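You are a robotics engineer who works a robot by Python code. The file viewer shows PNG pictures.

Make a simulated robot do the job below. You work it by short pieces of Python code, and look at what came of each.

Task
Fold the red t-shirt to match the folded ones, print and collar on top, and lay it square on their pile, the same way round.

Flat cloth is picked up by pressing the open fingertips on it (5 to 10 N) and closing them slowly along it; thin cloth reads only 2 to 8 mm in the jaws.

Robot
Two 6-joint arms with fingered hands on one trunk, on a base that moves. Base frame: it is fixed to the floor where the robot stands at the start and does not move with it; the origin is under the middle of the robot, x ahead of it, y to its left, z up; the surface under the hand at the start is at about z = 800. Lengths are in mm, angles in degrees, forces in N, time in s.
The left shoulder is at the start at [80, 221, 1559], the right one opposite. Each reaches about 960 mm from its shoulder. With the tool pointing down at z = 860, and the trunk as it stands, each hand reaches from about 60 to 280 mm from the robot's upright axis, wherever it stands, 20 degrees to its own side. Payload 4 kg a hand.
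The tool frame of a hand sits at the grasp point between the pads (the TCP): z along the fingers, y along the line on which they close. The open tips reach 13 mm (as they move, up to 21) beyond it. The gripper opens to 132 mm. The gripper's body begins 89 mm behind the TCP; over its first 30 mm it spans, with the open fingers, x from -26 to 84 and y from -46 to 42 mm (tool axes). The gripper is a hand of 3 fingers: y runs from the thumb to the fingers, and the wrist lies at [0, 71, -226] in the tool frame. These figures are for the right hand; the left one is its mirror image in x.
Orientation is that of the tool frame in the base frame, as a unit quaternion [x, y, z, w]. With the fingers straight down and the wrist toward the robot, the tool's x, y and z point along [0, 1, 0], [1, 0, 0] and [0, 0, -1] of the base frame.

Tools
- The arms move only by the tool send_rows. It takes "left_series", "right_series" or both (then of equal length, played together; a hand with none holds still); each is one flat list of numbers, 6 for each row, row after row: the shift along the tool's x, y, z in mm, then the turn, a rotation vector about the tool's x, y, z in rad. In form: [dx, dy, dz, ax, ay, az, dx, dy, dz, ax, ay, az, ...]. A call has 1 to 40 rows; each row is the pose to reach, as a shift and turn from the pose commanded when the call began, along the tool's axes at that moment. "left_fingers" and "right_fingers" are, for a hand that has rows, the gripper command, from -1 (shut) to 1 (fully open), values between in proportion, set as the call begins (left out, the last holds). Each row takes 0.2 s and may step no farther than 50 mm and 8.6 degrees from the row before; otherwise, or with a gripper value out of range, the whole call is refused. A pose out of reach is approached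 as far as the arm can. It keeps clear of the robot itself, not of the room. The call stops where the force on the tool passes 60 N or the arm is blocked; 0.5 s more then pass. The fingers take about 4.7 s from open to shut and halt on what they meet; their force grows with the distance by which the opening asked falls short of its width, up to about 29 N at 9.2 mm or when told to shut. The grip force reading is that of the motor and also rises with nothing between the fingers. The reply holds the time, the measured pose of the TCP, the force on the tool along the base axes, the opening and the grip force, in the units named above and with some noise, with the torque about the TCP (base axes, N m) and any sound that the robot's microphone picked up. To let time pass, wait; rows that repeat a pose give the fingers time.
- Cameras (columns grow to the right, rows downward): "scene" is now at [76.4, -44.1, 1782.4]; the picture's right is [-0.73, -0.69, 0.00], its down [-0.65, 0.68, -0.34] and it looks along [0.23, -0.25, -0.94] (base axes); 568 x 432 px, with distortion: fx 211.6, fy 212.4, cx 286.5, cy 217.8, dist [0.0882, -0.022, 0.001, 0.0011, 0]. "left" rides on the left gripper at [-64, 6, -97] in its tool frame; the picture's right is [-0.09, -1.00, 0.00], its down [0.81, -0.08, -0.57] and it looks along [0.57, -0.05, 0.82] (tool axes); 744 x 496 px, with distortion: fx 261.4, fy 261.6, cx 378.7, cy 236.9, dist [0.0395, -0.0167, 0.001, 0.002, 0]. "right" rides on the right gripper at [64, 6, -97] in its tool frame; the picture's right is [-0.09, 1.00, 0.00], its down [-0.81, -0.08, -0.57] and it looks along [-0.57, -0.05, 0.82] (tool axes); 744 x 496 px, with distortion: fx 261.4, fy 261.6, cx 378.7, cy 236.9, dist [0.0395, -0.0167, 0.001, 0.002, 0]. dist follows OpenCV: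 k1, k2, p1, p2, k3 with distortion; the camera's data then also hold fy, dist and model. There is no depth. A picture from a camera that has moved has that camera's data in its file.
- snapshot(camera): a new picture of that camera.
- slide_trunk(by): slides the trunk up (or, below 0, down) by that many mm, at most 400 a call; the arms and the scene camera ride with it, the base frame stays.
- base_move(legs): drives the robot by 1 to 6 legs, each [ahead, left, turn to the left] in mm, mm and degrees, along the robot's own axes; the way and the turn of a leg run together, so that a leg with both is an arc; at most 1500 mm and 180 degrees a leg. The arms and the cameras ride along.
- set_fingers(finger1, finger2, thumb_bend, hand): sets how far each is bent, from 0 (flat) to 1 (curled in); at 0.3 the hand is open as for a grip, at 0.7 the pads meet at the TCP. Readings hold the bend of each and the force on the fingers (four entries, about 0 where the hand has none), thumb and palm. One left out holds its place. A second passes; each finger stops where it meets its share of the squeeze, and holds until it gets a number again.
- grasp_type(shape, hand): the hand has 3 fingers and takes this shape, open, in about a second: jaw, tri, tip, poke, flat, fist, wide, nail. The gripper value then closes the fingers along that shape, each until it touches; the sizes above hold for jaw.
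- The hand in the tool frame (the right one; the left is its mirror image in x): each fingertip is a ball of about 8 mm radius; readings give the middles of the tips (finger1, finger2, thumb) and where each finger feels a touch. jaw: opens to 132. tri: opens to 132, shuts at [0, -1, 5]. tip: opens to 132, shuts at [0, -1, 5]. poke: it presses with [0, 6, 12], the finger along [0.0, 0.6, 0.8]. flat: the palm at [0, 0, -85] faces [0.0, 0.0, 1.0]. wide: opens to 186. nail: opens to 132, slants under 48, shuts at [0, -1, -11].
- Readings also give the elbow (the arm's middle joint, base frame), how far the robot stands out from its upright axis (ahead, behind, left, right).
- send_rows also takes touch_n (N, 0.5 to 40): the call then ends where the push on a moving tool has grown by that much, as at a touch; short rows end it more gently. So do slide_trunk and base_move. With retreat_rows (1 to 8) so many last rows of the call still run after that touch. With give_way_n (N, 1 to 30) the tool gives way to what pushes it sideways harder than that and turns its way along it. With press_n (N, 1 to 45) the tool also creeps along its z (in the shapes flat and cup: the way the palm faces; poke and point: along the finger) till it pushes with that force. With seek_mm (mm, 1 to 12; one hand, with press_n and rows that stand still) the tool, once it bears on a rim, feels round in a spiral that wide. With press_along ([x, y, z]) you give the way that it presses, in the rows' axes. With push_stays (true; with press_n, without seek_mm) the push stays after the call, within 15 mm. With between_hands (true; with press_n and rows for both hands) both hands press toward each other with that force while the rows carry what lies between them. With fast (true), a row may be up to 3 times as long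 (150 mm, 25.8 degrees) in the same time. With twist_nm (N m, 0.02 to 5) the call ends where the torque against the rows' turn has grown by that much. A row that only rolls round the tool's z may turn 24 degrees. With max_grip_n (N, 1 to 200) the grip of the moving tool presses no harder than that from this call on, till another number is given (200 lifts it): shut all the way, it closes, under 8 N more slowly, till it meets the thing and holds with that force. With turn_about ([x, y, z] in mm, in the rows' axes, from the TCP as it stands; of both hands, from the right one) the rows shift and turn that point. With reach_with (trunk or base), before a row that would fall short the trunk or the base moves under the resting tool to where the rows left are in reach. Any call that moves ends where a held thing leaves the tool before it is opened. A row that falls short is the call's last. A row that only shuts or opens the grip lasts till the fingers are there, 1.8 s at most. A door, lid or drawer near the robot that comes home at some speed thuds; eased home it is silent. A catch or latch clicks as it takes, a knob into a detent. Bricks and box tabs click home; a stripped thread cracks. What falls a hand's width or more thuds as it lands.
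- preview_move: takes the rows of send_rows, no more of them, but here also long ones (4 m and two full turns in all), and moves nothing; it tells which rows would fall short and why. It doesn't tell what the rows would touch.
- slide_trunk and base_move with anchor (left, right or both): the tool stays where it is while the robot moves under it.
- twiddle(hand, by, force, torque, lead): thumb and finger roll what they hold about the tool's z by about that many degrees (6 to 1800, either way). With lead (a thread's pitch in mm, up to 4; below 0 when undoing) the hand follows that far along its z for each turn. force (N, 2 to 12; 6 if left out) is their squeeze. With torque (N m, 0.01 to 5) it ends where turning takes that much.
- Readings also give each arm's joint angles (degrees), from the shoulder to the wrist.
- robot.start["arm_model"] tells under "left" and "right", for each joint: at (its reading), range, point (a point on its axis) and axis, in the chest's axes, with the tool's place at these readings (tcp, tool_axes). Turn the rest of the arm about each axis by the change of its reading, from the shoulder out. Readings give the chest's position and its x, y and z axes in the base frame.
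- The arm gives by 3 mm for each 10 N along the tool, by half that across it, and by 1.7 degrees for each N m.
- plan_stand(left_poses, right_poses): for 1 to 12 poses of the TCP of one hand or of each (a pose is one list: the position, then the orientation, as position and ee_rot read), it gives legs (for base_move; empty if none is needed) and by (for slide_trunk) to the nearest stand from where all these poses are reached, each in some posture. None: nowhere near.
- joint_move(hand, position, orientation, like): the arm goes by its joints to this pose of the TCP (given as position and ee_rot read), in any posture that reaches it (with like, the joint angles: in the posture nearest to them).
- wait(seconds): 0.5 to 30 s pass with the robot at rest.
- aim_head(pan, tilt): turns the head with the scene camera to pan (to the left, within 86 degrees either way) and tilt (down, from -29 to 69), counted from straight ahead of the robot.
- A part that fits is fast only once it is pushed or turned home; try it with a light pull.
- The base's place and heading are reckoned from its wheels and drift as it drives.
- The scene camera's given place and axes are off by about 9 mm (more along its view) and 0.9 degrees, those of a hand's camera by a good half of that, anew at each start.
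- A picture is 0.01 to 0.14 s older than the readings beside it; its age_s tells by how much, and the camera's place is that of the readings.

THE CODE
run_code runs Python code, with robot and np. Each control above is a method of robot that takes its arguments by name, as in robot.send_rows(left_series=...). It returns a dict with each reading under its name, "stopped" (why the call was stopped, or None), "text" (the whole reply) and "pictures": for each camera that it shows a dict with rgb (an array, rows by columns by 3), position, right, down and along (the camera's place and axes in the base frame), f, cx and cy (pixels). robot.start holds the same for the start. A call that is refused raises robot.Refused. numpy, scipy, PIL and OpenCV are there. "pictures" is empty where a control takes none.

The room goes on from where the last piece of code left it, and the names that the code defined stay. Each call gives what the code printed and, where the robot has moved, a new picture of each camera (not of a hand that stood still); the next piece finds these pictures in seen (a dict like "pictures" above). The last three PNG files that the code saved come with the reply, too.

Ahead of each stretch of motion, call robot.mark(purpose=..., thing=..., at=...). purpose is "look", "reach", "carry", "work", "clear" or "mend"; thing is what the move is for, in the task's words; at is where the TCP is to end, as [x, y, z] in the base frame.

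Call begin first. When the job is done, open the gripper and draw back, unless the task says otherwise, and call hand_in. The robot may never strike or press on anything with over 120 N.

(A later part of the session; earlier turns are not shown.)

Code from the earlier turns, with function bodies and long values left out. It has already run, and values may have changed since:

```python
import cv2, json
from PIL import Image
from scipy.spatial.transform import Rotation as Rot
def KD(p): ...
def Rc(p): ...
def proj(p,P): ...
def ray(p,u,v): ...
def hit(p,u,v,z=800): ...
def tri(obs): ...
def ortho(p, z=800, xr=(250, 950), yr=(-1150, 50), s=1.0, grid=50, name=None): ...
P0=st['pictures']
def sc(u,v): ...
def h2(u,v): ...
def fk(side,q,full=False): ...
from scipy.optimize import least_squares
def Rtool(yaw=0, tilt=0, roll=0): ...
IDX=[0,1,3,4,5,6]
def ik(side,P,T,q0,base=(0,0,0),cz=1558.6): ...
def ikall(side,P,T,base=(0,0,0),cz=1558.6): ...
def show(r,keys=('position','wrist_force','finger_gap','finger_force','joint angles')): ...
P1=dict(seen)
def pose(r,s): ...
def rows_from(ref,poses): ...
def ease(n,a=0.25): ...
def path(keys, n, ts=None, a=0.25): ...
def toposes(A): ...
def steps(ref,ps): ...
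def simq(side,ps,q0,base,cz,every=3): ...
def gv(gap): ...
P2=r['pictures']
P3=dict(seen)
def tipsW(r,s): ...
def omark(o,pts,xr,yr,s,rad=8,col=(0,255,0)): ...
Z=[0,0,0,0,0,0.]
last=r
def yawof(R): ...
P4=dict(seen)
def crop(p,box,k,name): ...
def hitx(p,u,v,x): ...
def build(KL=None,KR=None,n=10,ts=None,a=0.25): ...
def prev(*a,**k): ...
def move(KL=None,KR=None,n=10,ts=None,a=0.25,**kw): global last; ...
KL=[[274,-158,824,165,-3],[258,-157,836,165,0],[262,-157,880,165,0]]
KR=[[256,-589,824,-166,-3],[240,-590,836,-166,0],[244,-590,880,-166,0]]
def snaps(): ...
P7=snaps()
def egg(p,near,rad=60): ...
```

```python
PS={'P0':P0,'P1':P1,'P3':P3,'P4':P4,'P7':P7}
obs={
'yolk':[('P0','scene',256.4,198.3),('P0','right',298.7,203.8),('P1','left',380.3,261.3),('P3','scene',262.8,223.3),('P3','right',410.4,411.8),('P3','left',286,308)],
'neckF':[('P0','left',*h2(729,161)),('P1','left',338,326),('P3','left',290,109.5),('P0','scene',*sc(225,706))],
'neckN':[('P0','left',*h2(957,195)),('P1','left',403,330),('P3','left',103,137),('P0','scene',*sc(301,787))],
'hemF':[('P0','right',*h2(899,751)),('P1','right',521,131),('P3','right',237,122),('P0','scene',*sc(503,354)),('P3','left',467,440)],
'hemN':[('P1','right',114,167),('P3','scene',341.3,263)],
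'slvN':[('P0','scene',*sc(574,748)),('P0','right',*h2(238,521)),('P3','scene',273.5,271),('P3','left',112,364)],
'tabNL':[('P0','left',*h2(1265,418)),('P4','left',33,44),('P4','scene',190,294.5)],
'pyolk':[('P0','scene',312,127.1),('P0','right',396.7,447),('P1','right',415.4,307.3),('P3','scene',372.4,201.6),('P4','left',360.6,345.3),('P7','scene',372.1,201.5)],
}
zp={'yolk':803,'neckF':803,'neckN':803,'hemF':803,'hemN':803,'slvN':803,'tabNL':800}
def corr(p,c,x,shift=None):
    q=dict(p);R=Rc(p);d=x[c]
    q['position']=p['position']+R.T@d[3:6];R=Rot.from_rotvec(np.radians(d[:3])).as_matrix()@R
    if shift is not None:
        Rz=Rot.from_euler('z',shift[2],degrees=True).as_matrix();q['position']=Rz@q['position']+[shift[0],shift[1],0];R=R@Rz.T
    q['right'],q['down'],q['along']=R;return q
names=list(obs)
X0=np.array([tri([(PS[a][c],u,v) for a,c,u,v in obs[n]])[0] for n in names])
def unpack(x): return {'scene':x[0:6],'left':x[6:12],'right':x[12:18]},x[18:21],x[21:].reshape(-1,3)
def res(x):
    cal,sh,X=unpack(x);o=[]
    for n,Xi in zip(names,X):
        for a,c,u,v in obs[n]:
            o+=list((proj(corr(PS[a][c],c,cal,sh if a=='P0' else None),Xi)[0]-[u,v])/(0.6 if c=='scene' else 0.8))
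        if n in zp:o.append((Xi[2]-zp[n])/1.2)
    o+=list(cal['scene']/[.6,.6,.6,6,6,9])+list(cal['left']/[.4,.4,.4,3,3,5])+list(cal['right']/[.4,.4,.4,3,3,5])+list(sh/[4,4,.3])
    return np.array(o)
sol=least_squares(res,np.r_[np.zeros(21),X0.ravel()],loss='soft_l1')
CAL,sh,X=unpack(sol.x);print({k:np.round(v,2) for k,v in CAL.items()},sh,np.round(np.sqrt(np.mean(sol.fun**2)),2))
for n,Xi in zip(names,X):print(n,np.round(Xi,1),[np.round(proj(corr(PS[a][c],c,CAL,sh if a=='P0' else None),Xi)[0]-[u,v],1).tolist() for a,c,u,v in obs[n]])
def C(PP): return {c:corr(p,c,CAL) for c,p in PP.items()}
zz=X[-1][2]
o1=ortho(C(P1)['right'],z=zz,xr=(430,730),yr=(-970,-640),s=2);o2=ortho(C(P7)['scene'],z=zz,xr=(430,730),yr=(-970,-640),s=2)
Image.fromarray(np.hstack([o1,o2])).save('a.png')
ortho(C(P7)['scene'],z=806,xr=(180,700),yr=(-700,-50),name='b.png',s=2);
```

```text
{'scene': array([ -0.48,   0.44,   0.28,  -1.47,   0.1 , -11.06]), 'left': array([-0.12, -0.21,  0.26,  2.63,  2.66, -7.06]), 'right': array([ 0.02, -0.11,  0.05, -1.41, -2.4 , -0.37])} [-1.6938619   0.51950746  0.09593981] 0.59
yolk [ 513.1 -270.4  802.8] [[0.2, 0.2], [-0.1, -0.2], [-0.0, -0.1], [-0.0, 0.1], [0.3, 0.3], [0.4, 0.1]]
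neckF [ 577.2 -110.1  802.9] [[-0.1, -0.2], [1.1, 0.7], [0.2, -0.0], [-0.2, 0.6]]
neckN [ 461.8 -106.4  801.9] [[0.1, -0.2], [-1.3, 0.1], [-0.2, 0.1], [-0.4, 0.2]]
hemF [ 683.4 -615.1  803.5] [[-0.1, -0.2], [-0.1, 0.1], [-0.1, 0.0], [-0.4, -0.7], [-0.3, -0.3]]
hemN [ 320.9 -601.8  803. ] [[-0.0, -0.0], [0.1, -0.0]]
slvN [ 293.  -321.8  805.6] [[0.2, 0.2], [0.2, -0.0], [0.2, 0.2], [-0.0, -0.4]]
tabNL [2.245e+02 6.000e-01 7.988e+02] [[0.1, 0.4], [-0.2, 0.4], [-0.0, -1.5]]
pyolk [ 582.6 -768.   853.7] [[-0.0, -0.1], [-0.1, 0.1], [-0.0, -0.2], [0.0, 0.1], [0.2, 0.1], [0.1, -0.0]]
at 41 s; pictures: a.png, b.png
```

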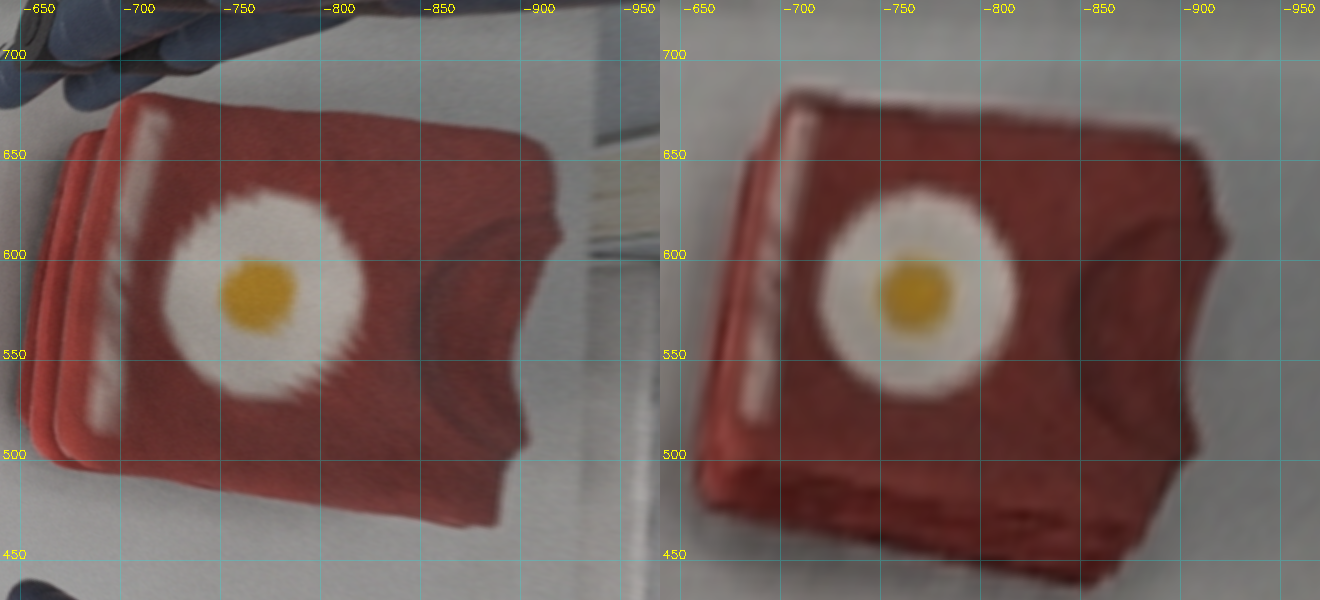

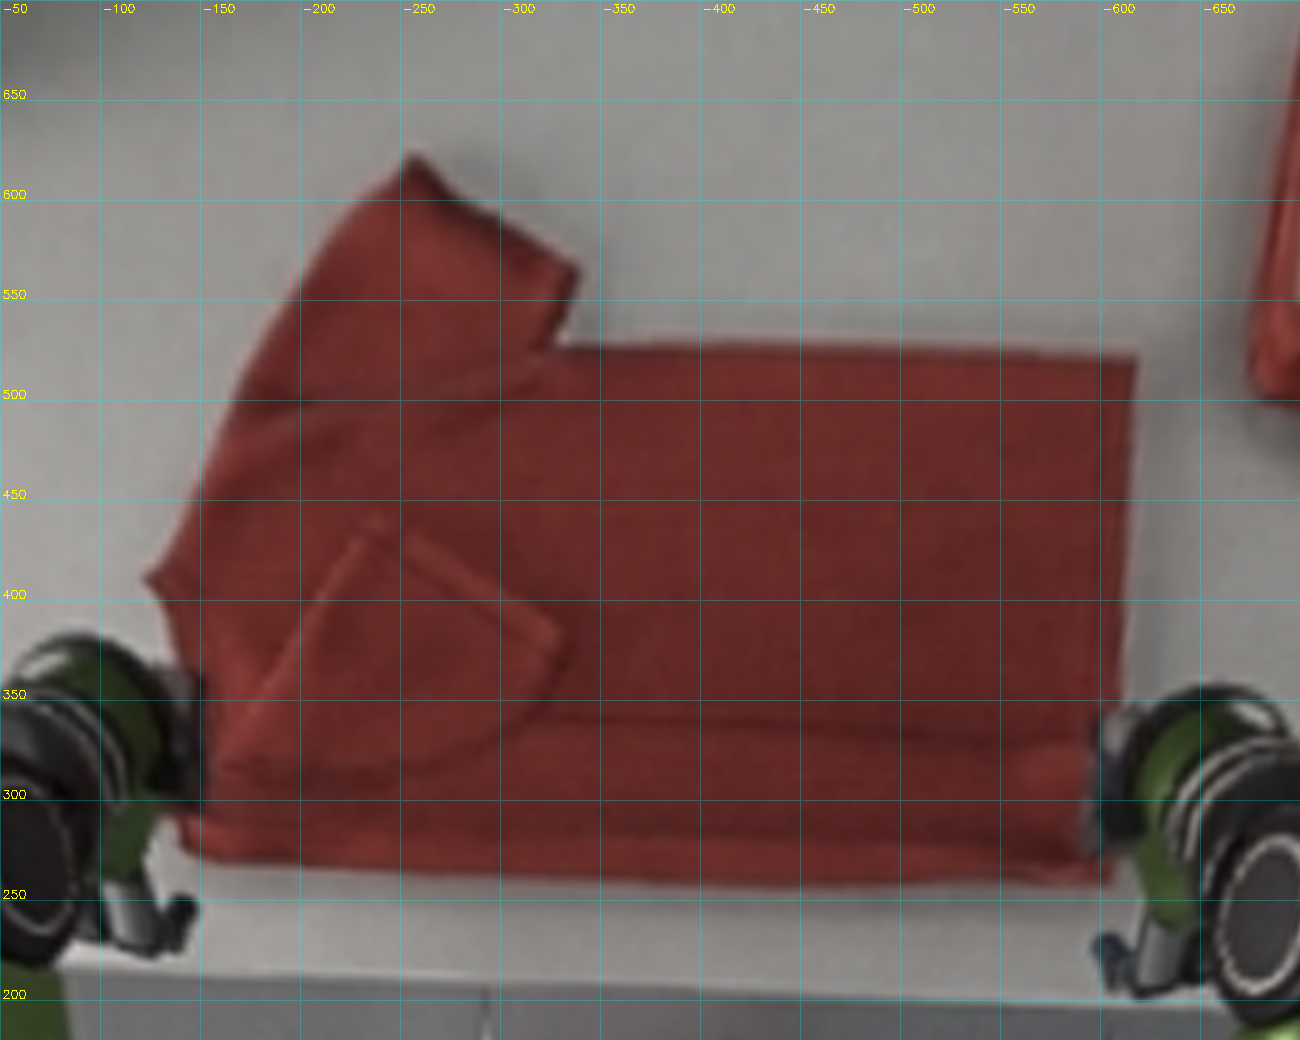

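```python
KL=[[420,-205,900,165,0],[578,-253,862,165,1]];KR=[[365,-590,895,-166,0],[489,-589,850,-167,1]]
robot.mark(purpose="reach",thing="red t-shirt",at=[578,-253,862])
r=move(KL,KR,n=14,ts=[0,.5,1],left_fingers=gv(42),right_fingers=gv(40))
P8=C(snaps())
xr=(400,680);yr=(-380,-100);o1=omark(ortho(P8['left'],z=806,xr=xr,yr=yr,s=2.5),tipsW(r,'left'),xr,yr,2.5)
xr=(300,580);yr=(-680,-400);o2=omark(ortho(P8['right'],z=804,xr=xr,yr=yr,s=2.5),tipsW(r,'right'),xr,yr,2.5)
Image.fromarray(np.hstack([o1,o2])).save('a.png')
```

```text
t 43.6 stopped None base [-26.8, -369.2, -1.9] chest [-27.1, -370.4, 1428.4]
  left {'position': [506.9, -229.1, 886.8], 'wrist_force': [-0.7, 0.6, -1.0], 'finger_gap': 43.4, 'finger_force': 0.0, 'joint angles': [-6.9, 1.2, 0.0, 105.1, 4.8, -66.7, 172.4]}
  right {'position': [455.4, -589.4, 868.5], 'wrist_force': [-0.6, -0.7, 0.0], 'finger_gap': 40.6, 'finger_force': 0.0, 'joint angles': [0.0, -5.2, 0.0, 109.0, 10.4, -65.8, 163.6]}
!! left hand out of reach, approached as far as the arm can: row 11 (row 11: joint 6 at its end (1 is at the shoulder); short by 31.0 mm and 1.0 degrees)
at 44 s; pictures: scene, right, left, a.png
```

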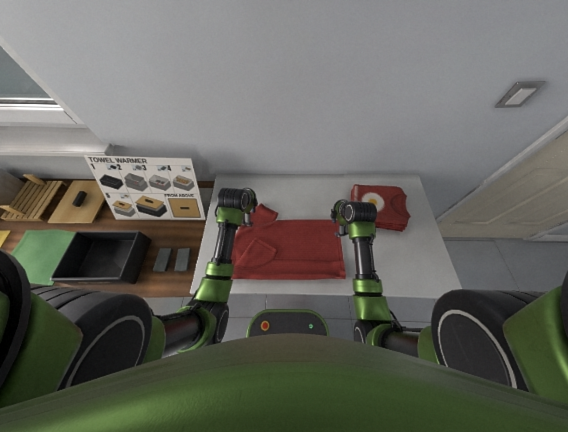

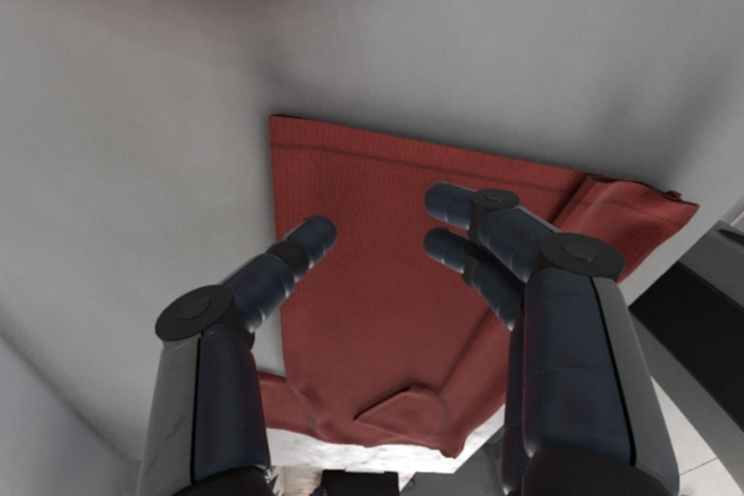

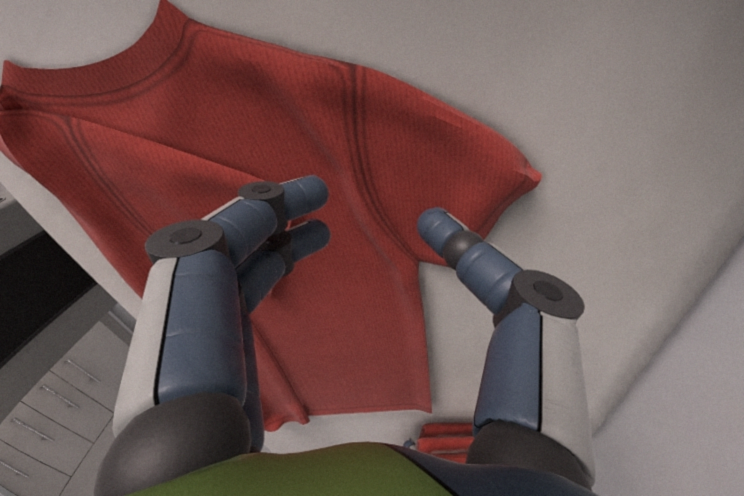

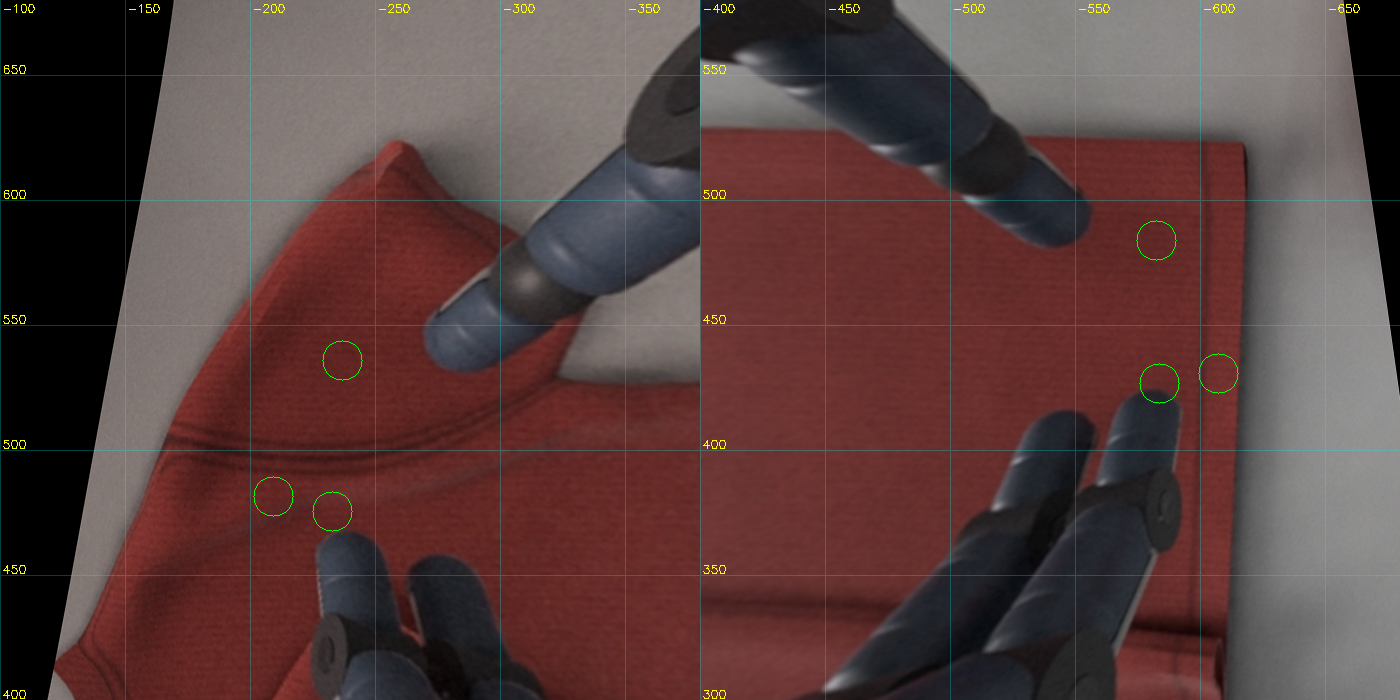

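```python
base=last['robot x, y, heading'];ql=last['left_joint angles'];qr=last['right_joint angles']
for k in([572,-246,816,160,0,0],[572,-246,816,157,0,0],[470,-240,915,160,0,12],[470,-240,915,160,0,-12],[350,-236,835,170,0,-20],[350,-236,835,170,0,20],[350,-236,835,170,-15,20],[350,-236,835,170,-15,-20],[350,-236,835,178,-15,-25],[350,-236,835,178,-15,25]):
    q,e=ik('left',k[:3],Rtool(*k[3:]),ql,base,1428);print(k,np.round(q[IDX]),round(e,1),np.round(Rtool(*k[3:])[:,2],2))
for k in([492,-589,816,-169,0,0],[450,-588,845,-169,-10,0],[412,-587,827,-172,-25,0]):
    q,e=ik('right',k[:3],Rtool(*k[3:]),qr,base,1428);print(k,np.round(q[IDX]),round(e,1))
```

```text
[572, -246, 816, 160, 0, 0] [ -7.  10.  82.   9. -53. 166.] 0.0 [ 0.  0. -1.]
[572, -246, 816, 157, 0, 0] [ -7.  10.  82.  12. -54. 162.] 0.0 [ 0.  0. -1.]
[470, -240, 915, 160, 0, 12] [ -1.  -2. 113.  21. -74. 168.] 0.0 [-0.07 -0.2  -0.98]
[470, -240, 915, 160, 0, -12] [-15.  -5. 115.  -7. -70. 172.] 6.8 [ 0.07  0.2  -0.98]
[350, -236, 835, 170, 0, -20] [-13. -23. 118.  -8. -56. 172.] 83.0 [ 0.06  0.34 -0.94]
[350, -236, 835, 170, 0, 20] [  3. -23. 116.  27. -57. 169.] 0.0 [-0.06 -0.34 -0.94]
[350, -236, 835, 170, -15, 20] [  6. -31. 116.  44. -41. 148.] 0.0 [ 0.18 -0.38 -0.91]
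[350, -236, 835, 170, -15, -20] [ -9. -33. 119.  -5. -31. 172.] 90.6 [ 0.3   0.29 -0.91]
[350, -236, 835, 178, -15, -25] [ -5. -33. 119.  -7. -32. 172.] 132.2 [ 0.25  0.41 -0.88]
[350, -236, 835, 178, -15, 25] [  7. -32. 115.  45. -37. 153.] 0.0 [ 0.22 -0.43 -0.88]
[492, -589, 816, -169, 0, 0] [ -1.  -1.  96.  10. -55. 165.] 0.0
[450, -588, 845, -169, -10, 0] [  1. -13. 109.  14. -48. 161.] 0.0
[412, -587, 827, -172, -25, 0] [  2. -26. 110.  30. -22. 146.] 0.0
at 44 s; pictures: none, as the robot has not moved
```

```python
KL=[[560,-243,856,160,1],[571,-246,826,160,1]];KR=[[485,-590,848,-168,1],[491,-590,825,-168,1]]
robot.mark(purpose="reach",thing="red t-shirt",at=[571,-246,816])
r=move(KL,KR,n=8,ts=[0,.6,1])
r=last=robot.send_rows(left_series=Z*9,right_series=Z*9,press_n=8);show(r,('position','wrist_force','ft_torque','finger_gap','fingertips'))
```

```text
t 46.3 stopped None base [-26.8, -369.2, -1.9] chest [-26.2, -370.6, 1428.4]
  left {'position': [571.6, -246.4, 825.7], 'wrist_force': [-0.2, 0.3, -0.3], 'finger_gap': 43.4, 'finger_force': 0.1, 'joint angles': [-7.1, 11.3, 0.0, 82.6, 8.5, -55.7, 166.7]}
  right {'position': [491.6, -590.4, 824.7], 'wrist_force': [-0.2, 0.0, 0.7], 'finger_gap': 40.6, 'finger_force': 0.1, 'joint angles': [-0.3, -0.2, 0.0, 96.4, 9.9, -58.3, 164.1]}
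t 48.4 stopped None base [-26.8, -369.2, -1.9] chest [-28.7, -370.2, 1428.5]
  left {'position': [572.0, -246.9, 816.0], 'wrist_force': [-1.7, 1.3, 8.6], 'ft_torque': [-0.14, -0.12, 0.0], 'finger_gap': 40.9, 'fingertips': [[-12.3, 28.5, 5.3], [12.4, 29.4, 5.2], [1.0, -28.6, 3.6]]}
  right {'position': [491.3, -590.7, 815.2], 'wrist_force': [0.3, 0.6, 9.1], 'ft_torque': [-0.1, 0.31, 0.0], 'finger_gap': 40.6, 'fingertips': [[11.6, 28.3, 4.1], [-12.0, 27.7, 4.8], [0.0, -29.1, 4.3]]}
at 48 s; pictures: scene, right, left
```

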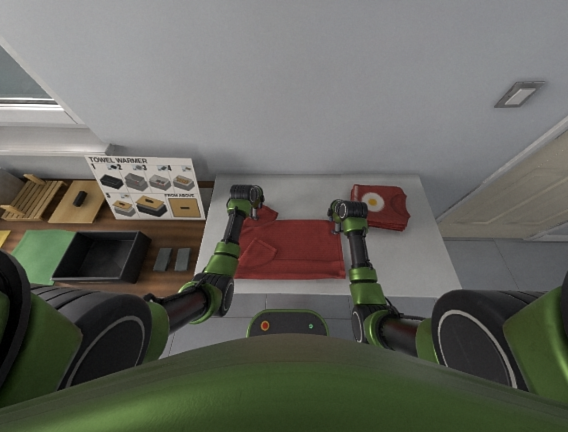

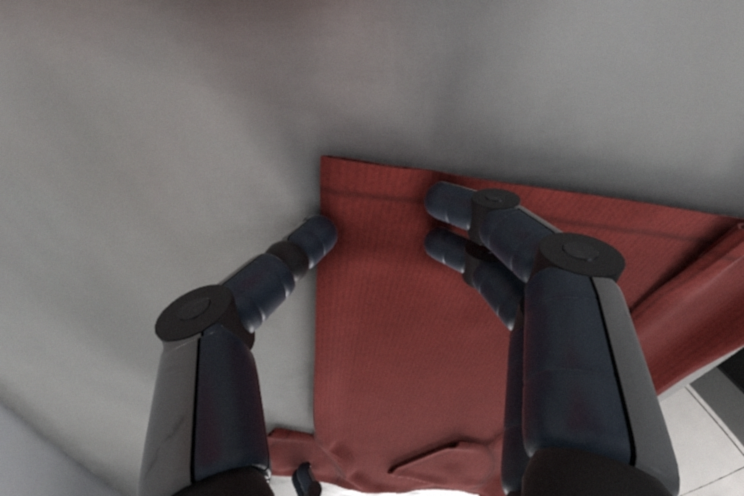

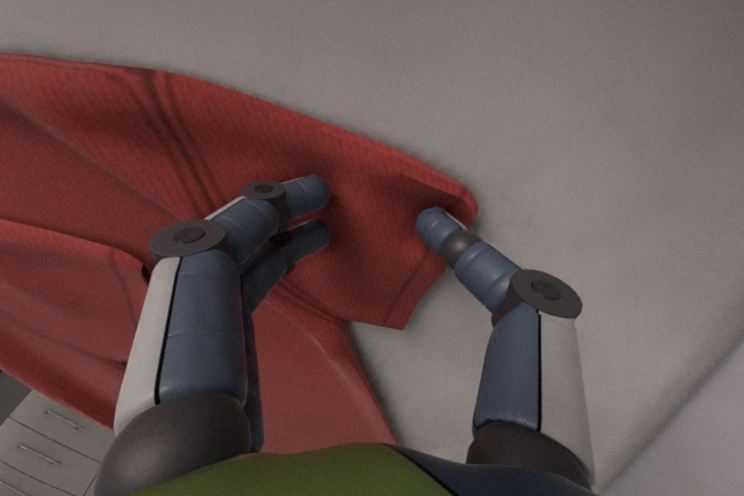

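```python
robot.mark(purpose="work",thing="red t-shirt",at=[491,-590.7,815])
r=last=robot.send_rows(left_series=Z*8,right_series=[0,0,0,-0.014,0,0]*8,press_n=8,left_fingers=-1,right_fingers=-1);show(r,('position','wrist_force','ft_torque','finger_gap','finger_force','fingertips'))
P9=C(snaps())
ortho(P9['scene'],z=806,xr=(180,700),yr=(-700,-50),name='a.png',s=2);
```

```text
t 50.7 stopped None base [-26.8, -369.2, -1.9] chest [-28.9, -370.3, 1428.4]
  left {'position': [572.2, -246.2, 816.0], 'wrist_force': [-2.1, 0.6, 9.2], 'ft_torque': [-0.06, -0.12, 0.0], 'finger_gap': 1.0, 'finger_force': 5.3, 'fingertips': [[-11.9, 4.7, 4.9], [12.0, 5.0, 6.1], [-0.5, -13.2, 4.0]]}
  right {'position': [491.4, -590.8, 816.2], 'wrist_force': [0.2, 0.6, 9.0], 'ft_torque': [-0.06, 0.02, -0.02], 'finger_gap': 0.0, 'finger_force': 0.2, 'fingertips': [[12.4, 8.3, 5.3], [-11.5, 8.9, 5.7], [-0.4, -9.5, 5.4]]}
at 51 s; pictures: scene, right, left, a.png
```

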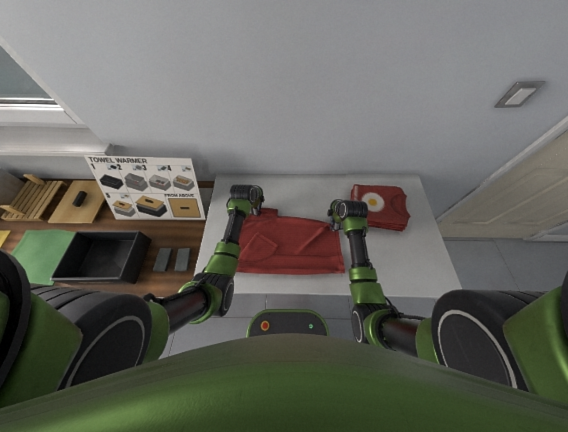

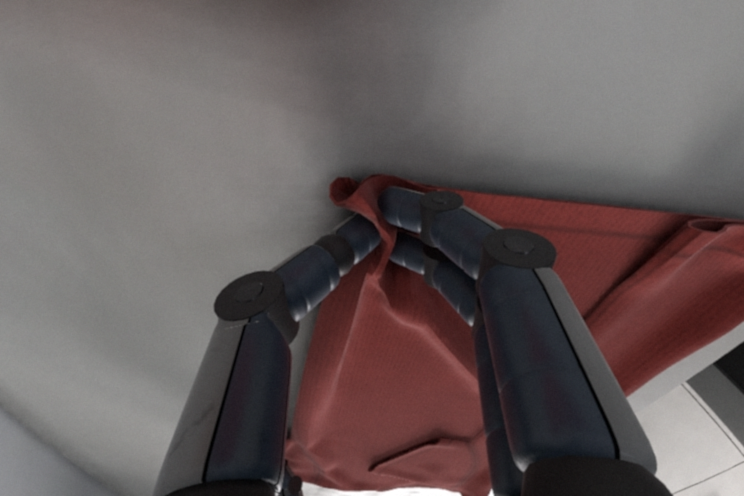

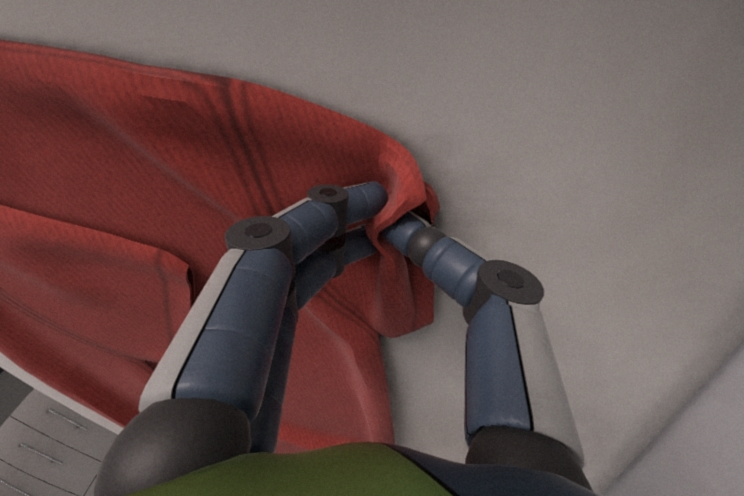

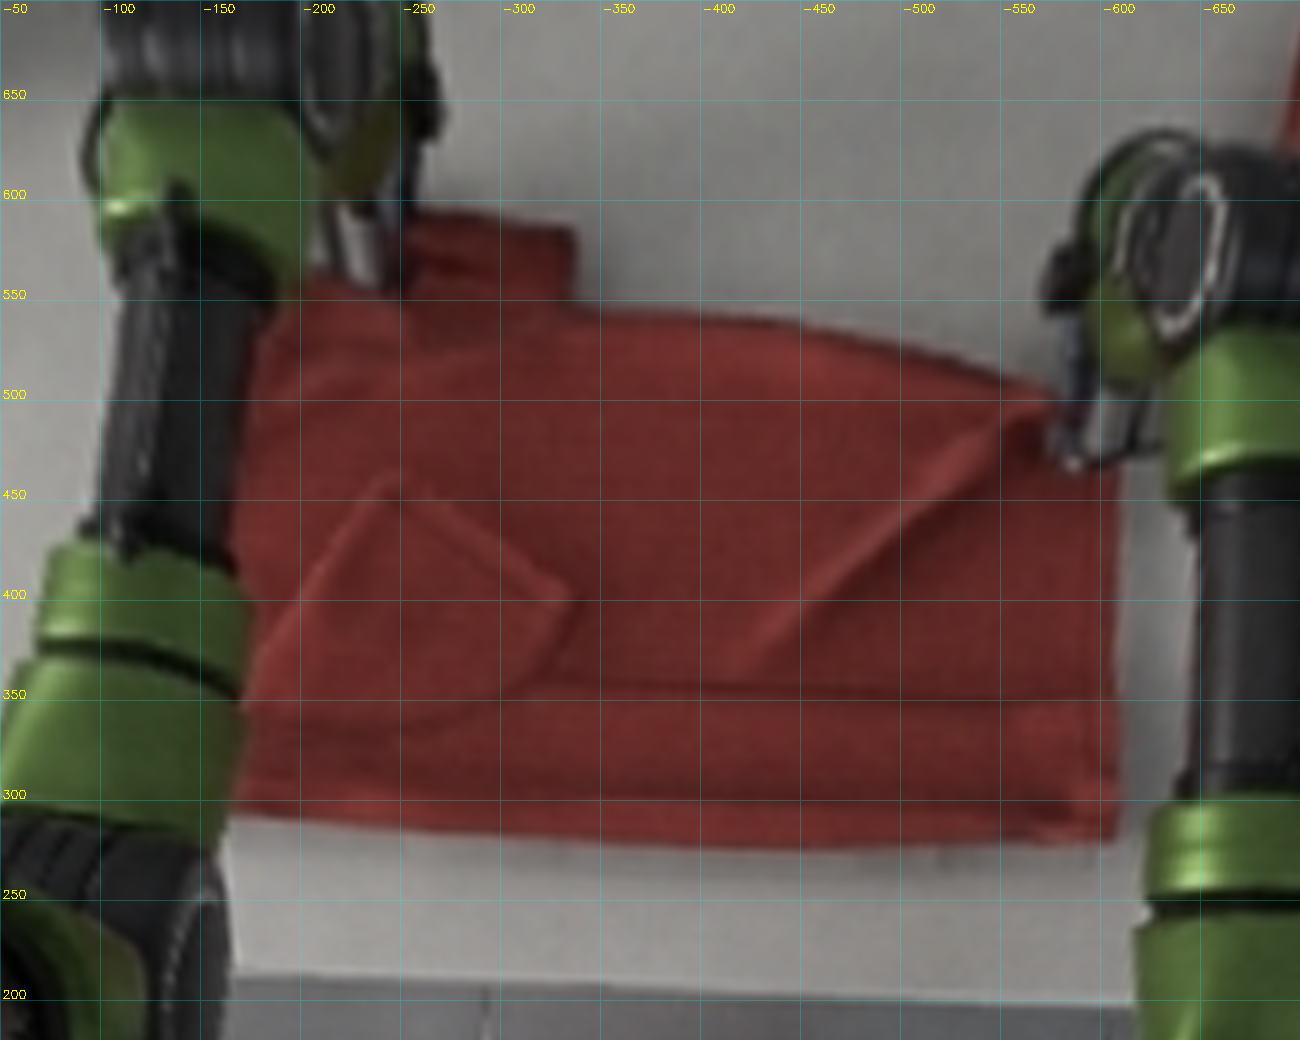

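```python
last=robot.wait(seconds=1.0);show(last)
KL=[[562,-245,850,160,0,2],[528,-243,890,161,-3,7],[476,-241,903,163,-7,11],[420,-239,882,166,-11,14],[378,-237,841,168,-15,15]]
KR=[[489,-591,829,-168,-2],[478,-591,842,-168,-7],[460,-590,847,-169,-13],[444,-590,841,-170,-19],[432,-589,831,-171,-24]]
prev(KL,KR,n=18,ts=[0,.15,.35,.55,.78,1])
```

```text
t 52.5 stopped None base [-26.7, -369.2, -1.9] chest [-27.8, -370.4, 1428.4]
  left {'position': [572.0, -246.5, 814.8], 'wrist_force': [-0.3, 0.8, 5.8], 'finger_gap': 2.1, 'finger_force': 28.9, 'joint angles': [-7.1, 11.5, 0.0, 80.3, 8.7, -53.4, 166.4]}
  right {'position': [491.1, -590.9, 815.1], 'wrist_force': [-0.6, 0.5, 7.6], 'finger_gap': 0.0, 'finger_force': 29.3, 'joint angles': [-0.2, 0.3, 0.0, 94.3, 10.1, -57.3, 163.8]}
every row is in reach
left fingertips at the last pose, as now bent (base frame): [[379.0, -227.0, 832.0], [371.0, -249.0, 837.0], [388.0, -240.0, 839.0]]
right fingertips at the last pose, as now bent (base frame): [[429.0, -601.0, 821.0], [424.0, -578.0, 820.0], [440.0, -587.0, 827.0]]
at 53 s; pictures: scene
```

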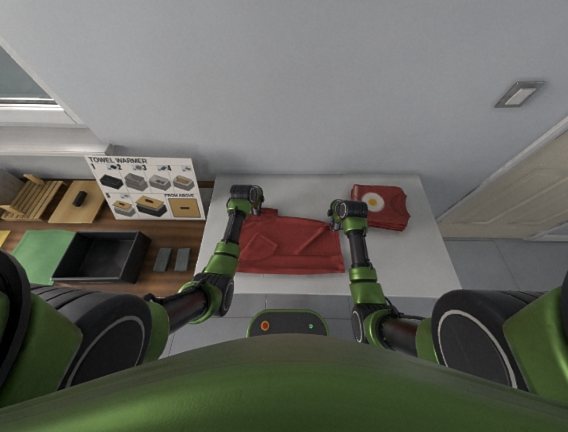

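```python
robot.mark(purpose="work",thing="red t-shirt",at=[378,-237,841])
r=move(KL,KR,n=18,ts=[0,.15,.35,.55,.78,1])
P10=C(snaps())
ortho(P10['scene'],z=808,xr=(180,700),yr=(-700,-50),name='a.png',s=2);
```

```text
t 56.9 stopped None base [-26.8, -369.2, -1.9] chest [-28.4, -370.4, 1428.4]
  left {'position': [377.2, -237.2, 839.4], 'wrist_force': [-1.1, 0.5, -0.4], 'finger_gap': 1.8, 'finger_force': 28.9, 'joint angles': [1.4, -26.1, 0.0, 115.3, 33.6, -40.6, 156.1]}
  right {'position': [431.2, -588.0, 828.5], 'wrist_force': [-0.3, 0.1, 0.4], 'finger_gap': 0.0, 'finger_force': 29.0, 'joint angles': [2.5, -22.0, 0.0, 108.3, 27.7, -25.7, 148.6]}
at 57 s; pictures: scene, right, left, a.png
```

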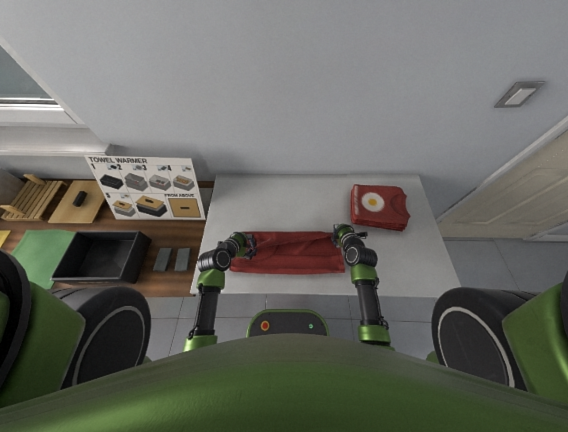

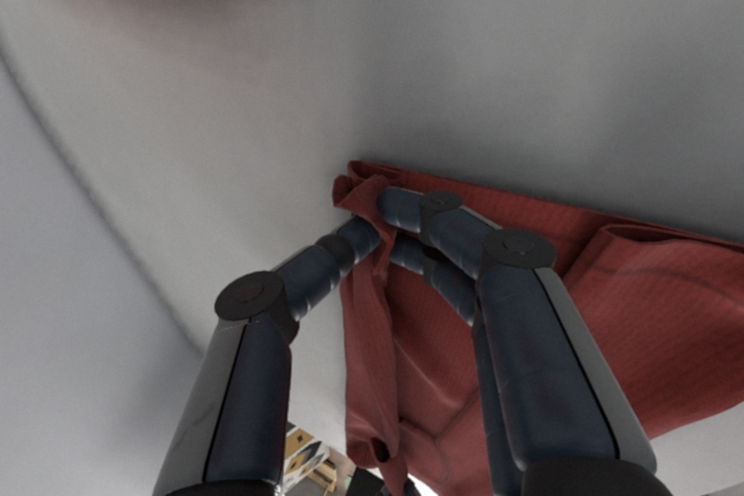

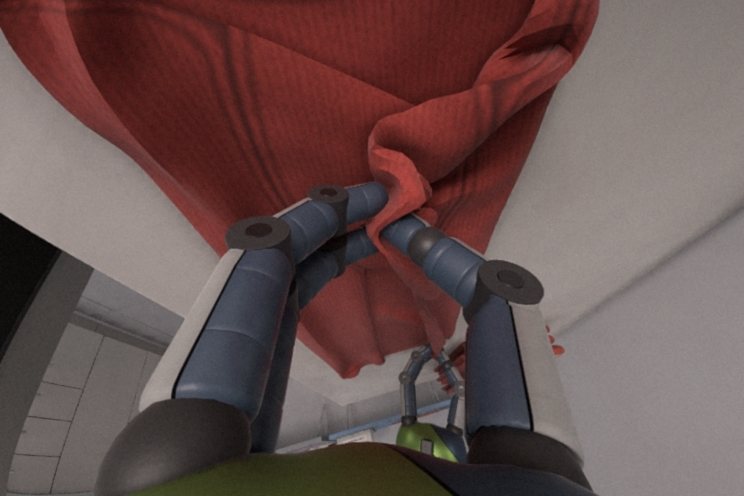

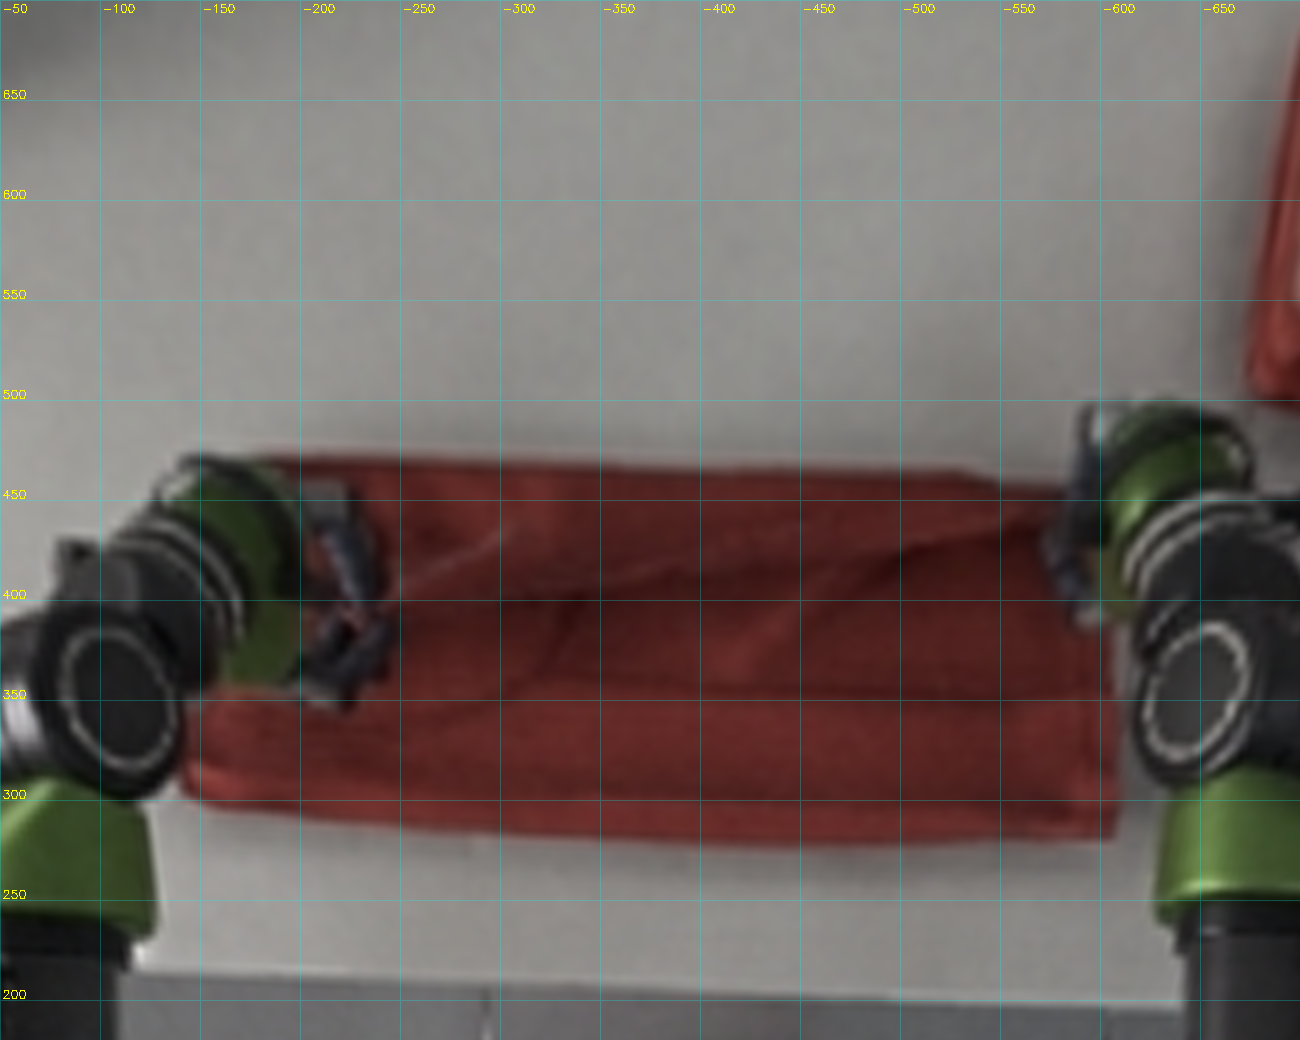

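```python
crop(P10['right'],(280,130,520,496),3,'a.png');crop(P10['left'],(300,0,640,400),3,'b.png');crop(P10['scene'],(220,215,360,285),9,'c.png')
```

```text
at 57 s; pictures: a.png, b.png, c.png
```

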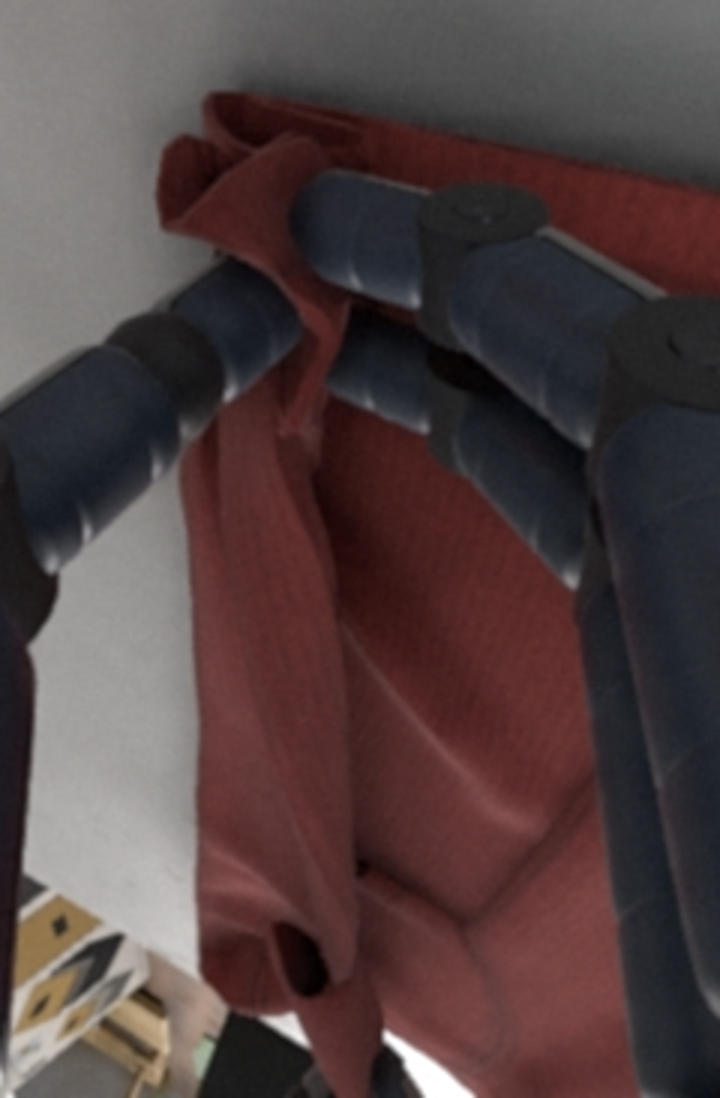

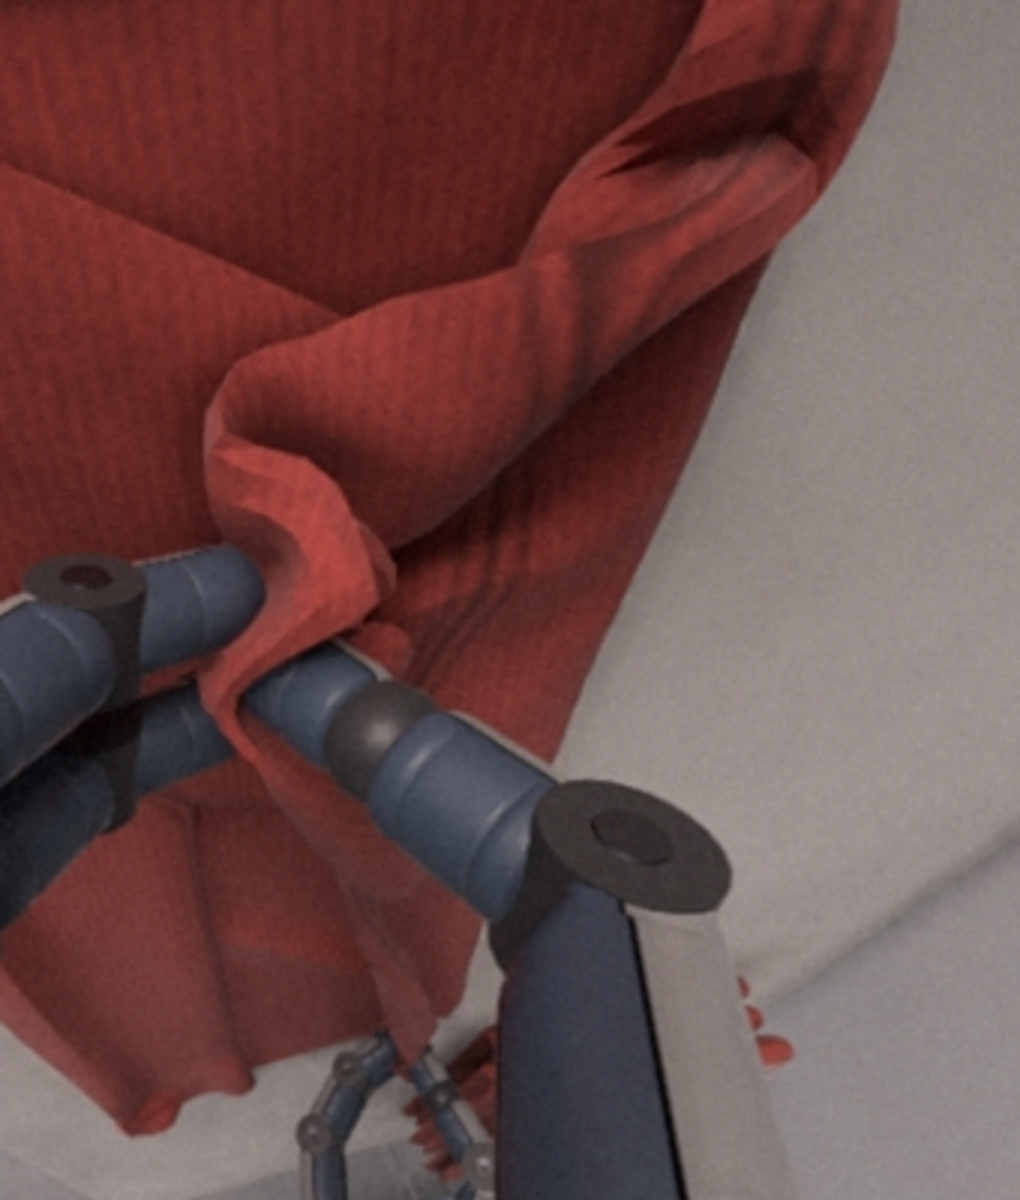

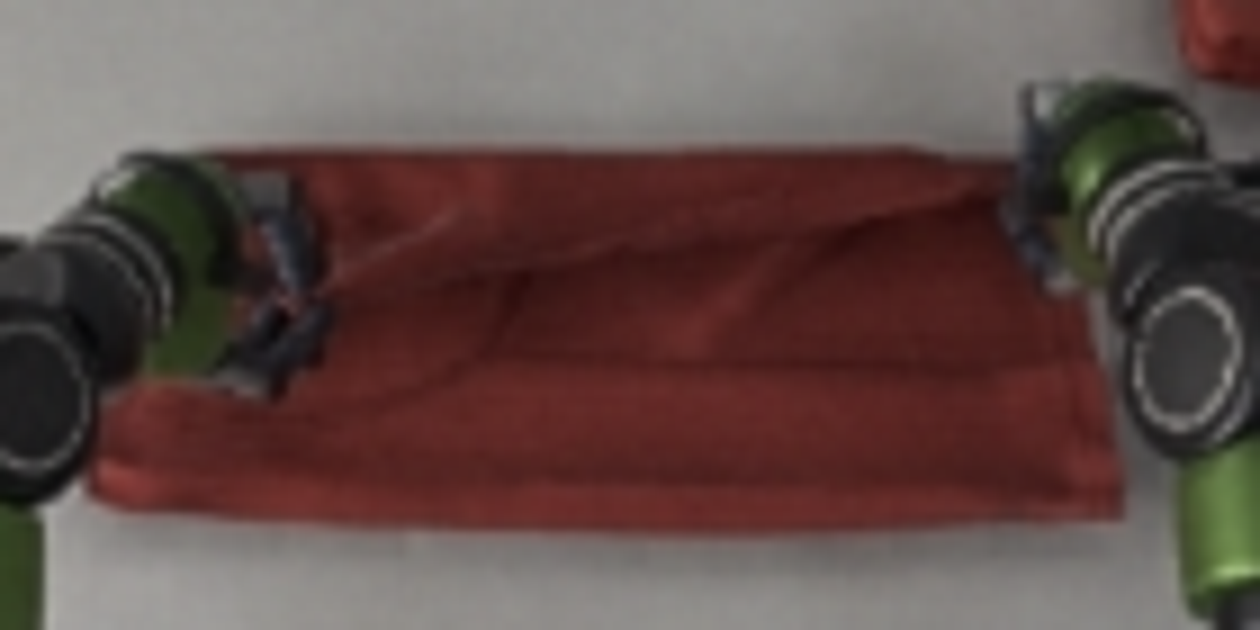

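```python
KL=[[362,-236,836,168,-12,15],[342,-232,842,166,-6,14],[335,-222,900,160,0,10]]
KR=[[416,-589,826,-171,-18],[392,-590,828,-170,-8],[385,-592,890,-166,0]]
robot.mark(purpose="clear",thing="red t-shirt",at=[385,-592,890])
r=move(KL,KR,n=15,ts=[0,.45,.75,1],a=0.15,left_fingers=gv(42),right_fingers=gv(42))
P11=C(snaps())
ortho(P11['scene'],z=808,xr=(180,700),yr=(-700,-50),name='a.png',s=2);
```

```text
t 61.1 stopped None base [-26.8, -369.2, -1.9] chest [-28.3, -370.4, 1428.4]
  left {'position': [334.1, -222.4, 899.8], 'wrist_force': [-0.5, 0.9, -1.6], 'finger_gap': 43.8, 'finger_force': 0.0, 'joint angles': [-0.9, -24.2, 0.0, 129.1, 19.6, -68.4, 165.3]}
  right {'position': [385.2, -592.3, 890.0], 'wrist_force': [0.3, -0.4, -0.2], 'finger_gap': 43.0, 'finger_force': 0.1, 'joint angles': [1.6, -16.0, 0.0, 122.1, 12.1, -67.7, 162.0]}
at 61 s; pictures: scene, right, left, a.png
```

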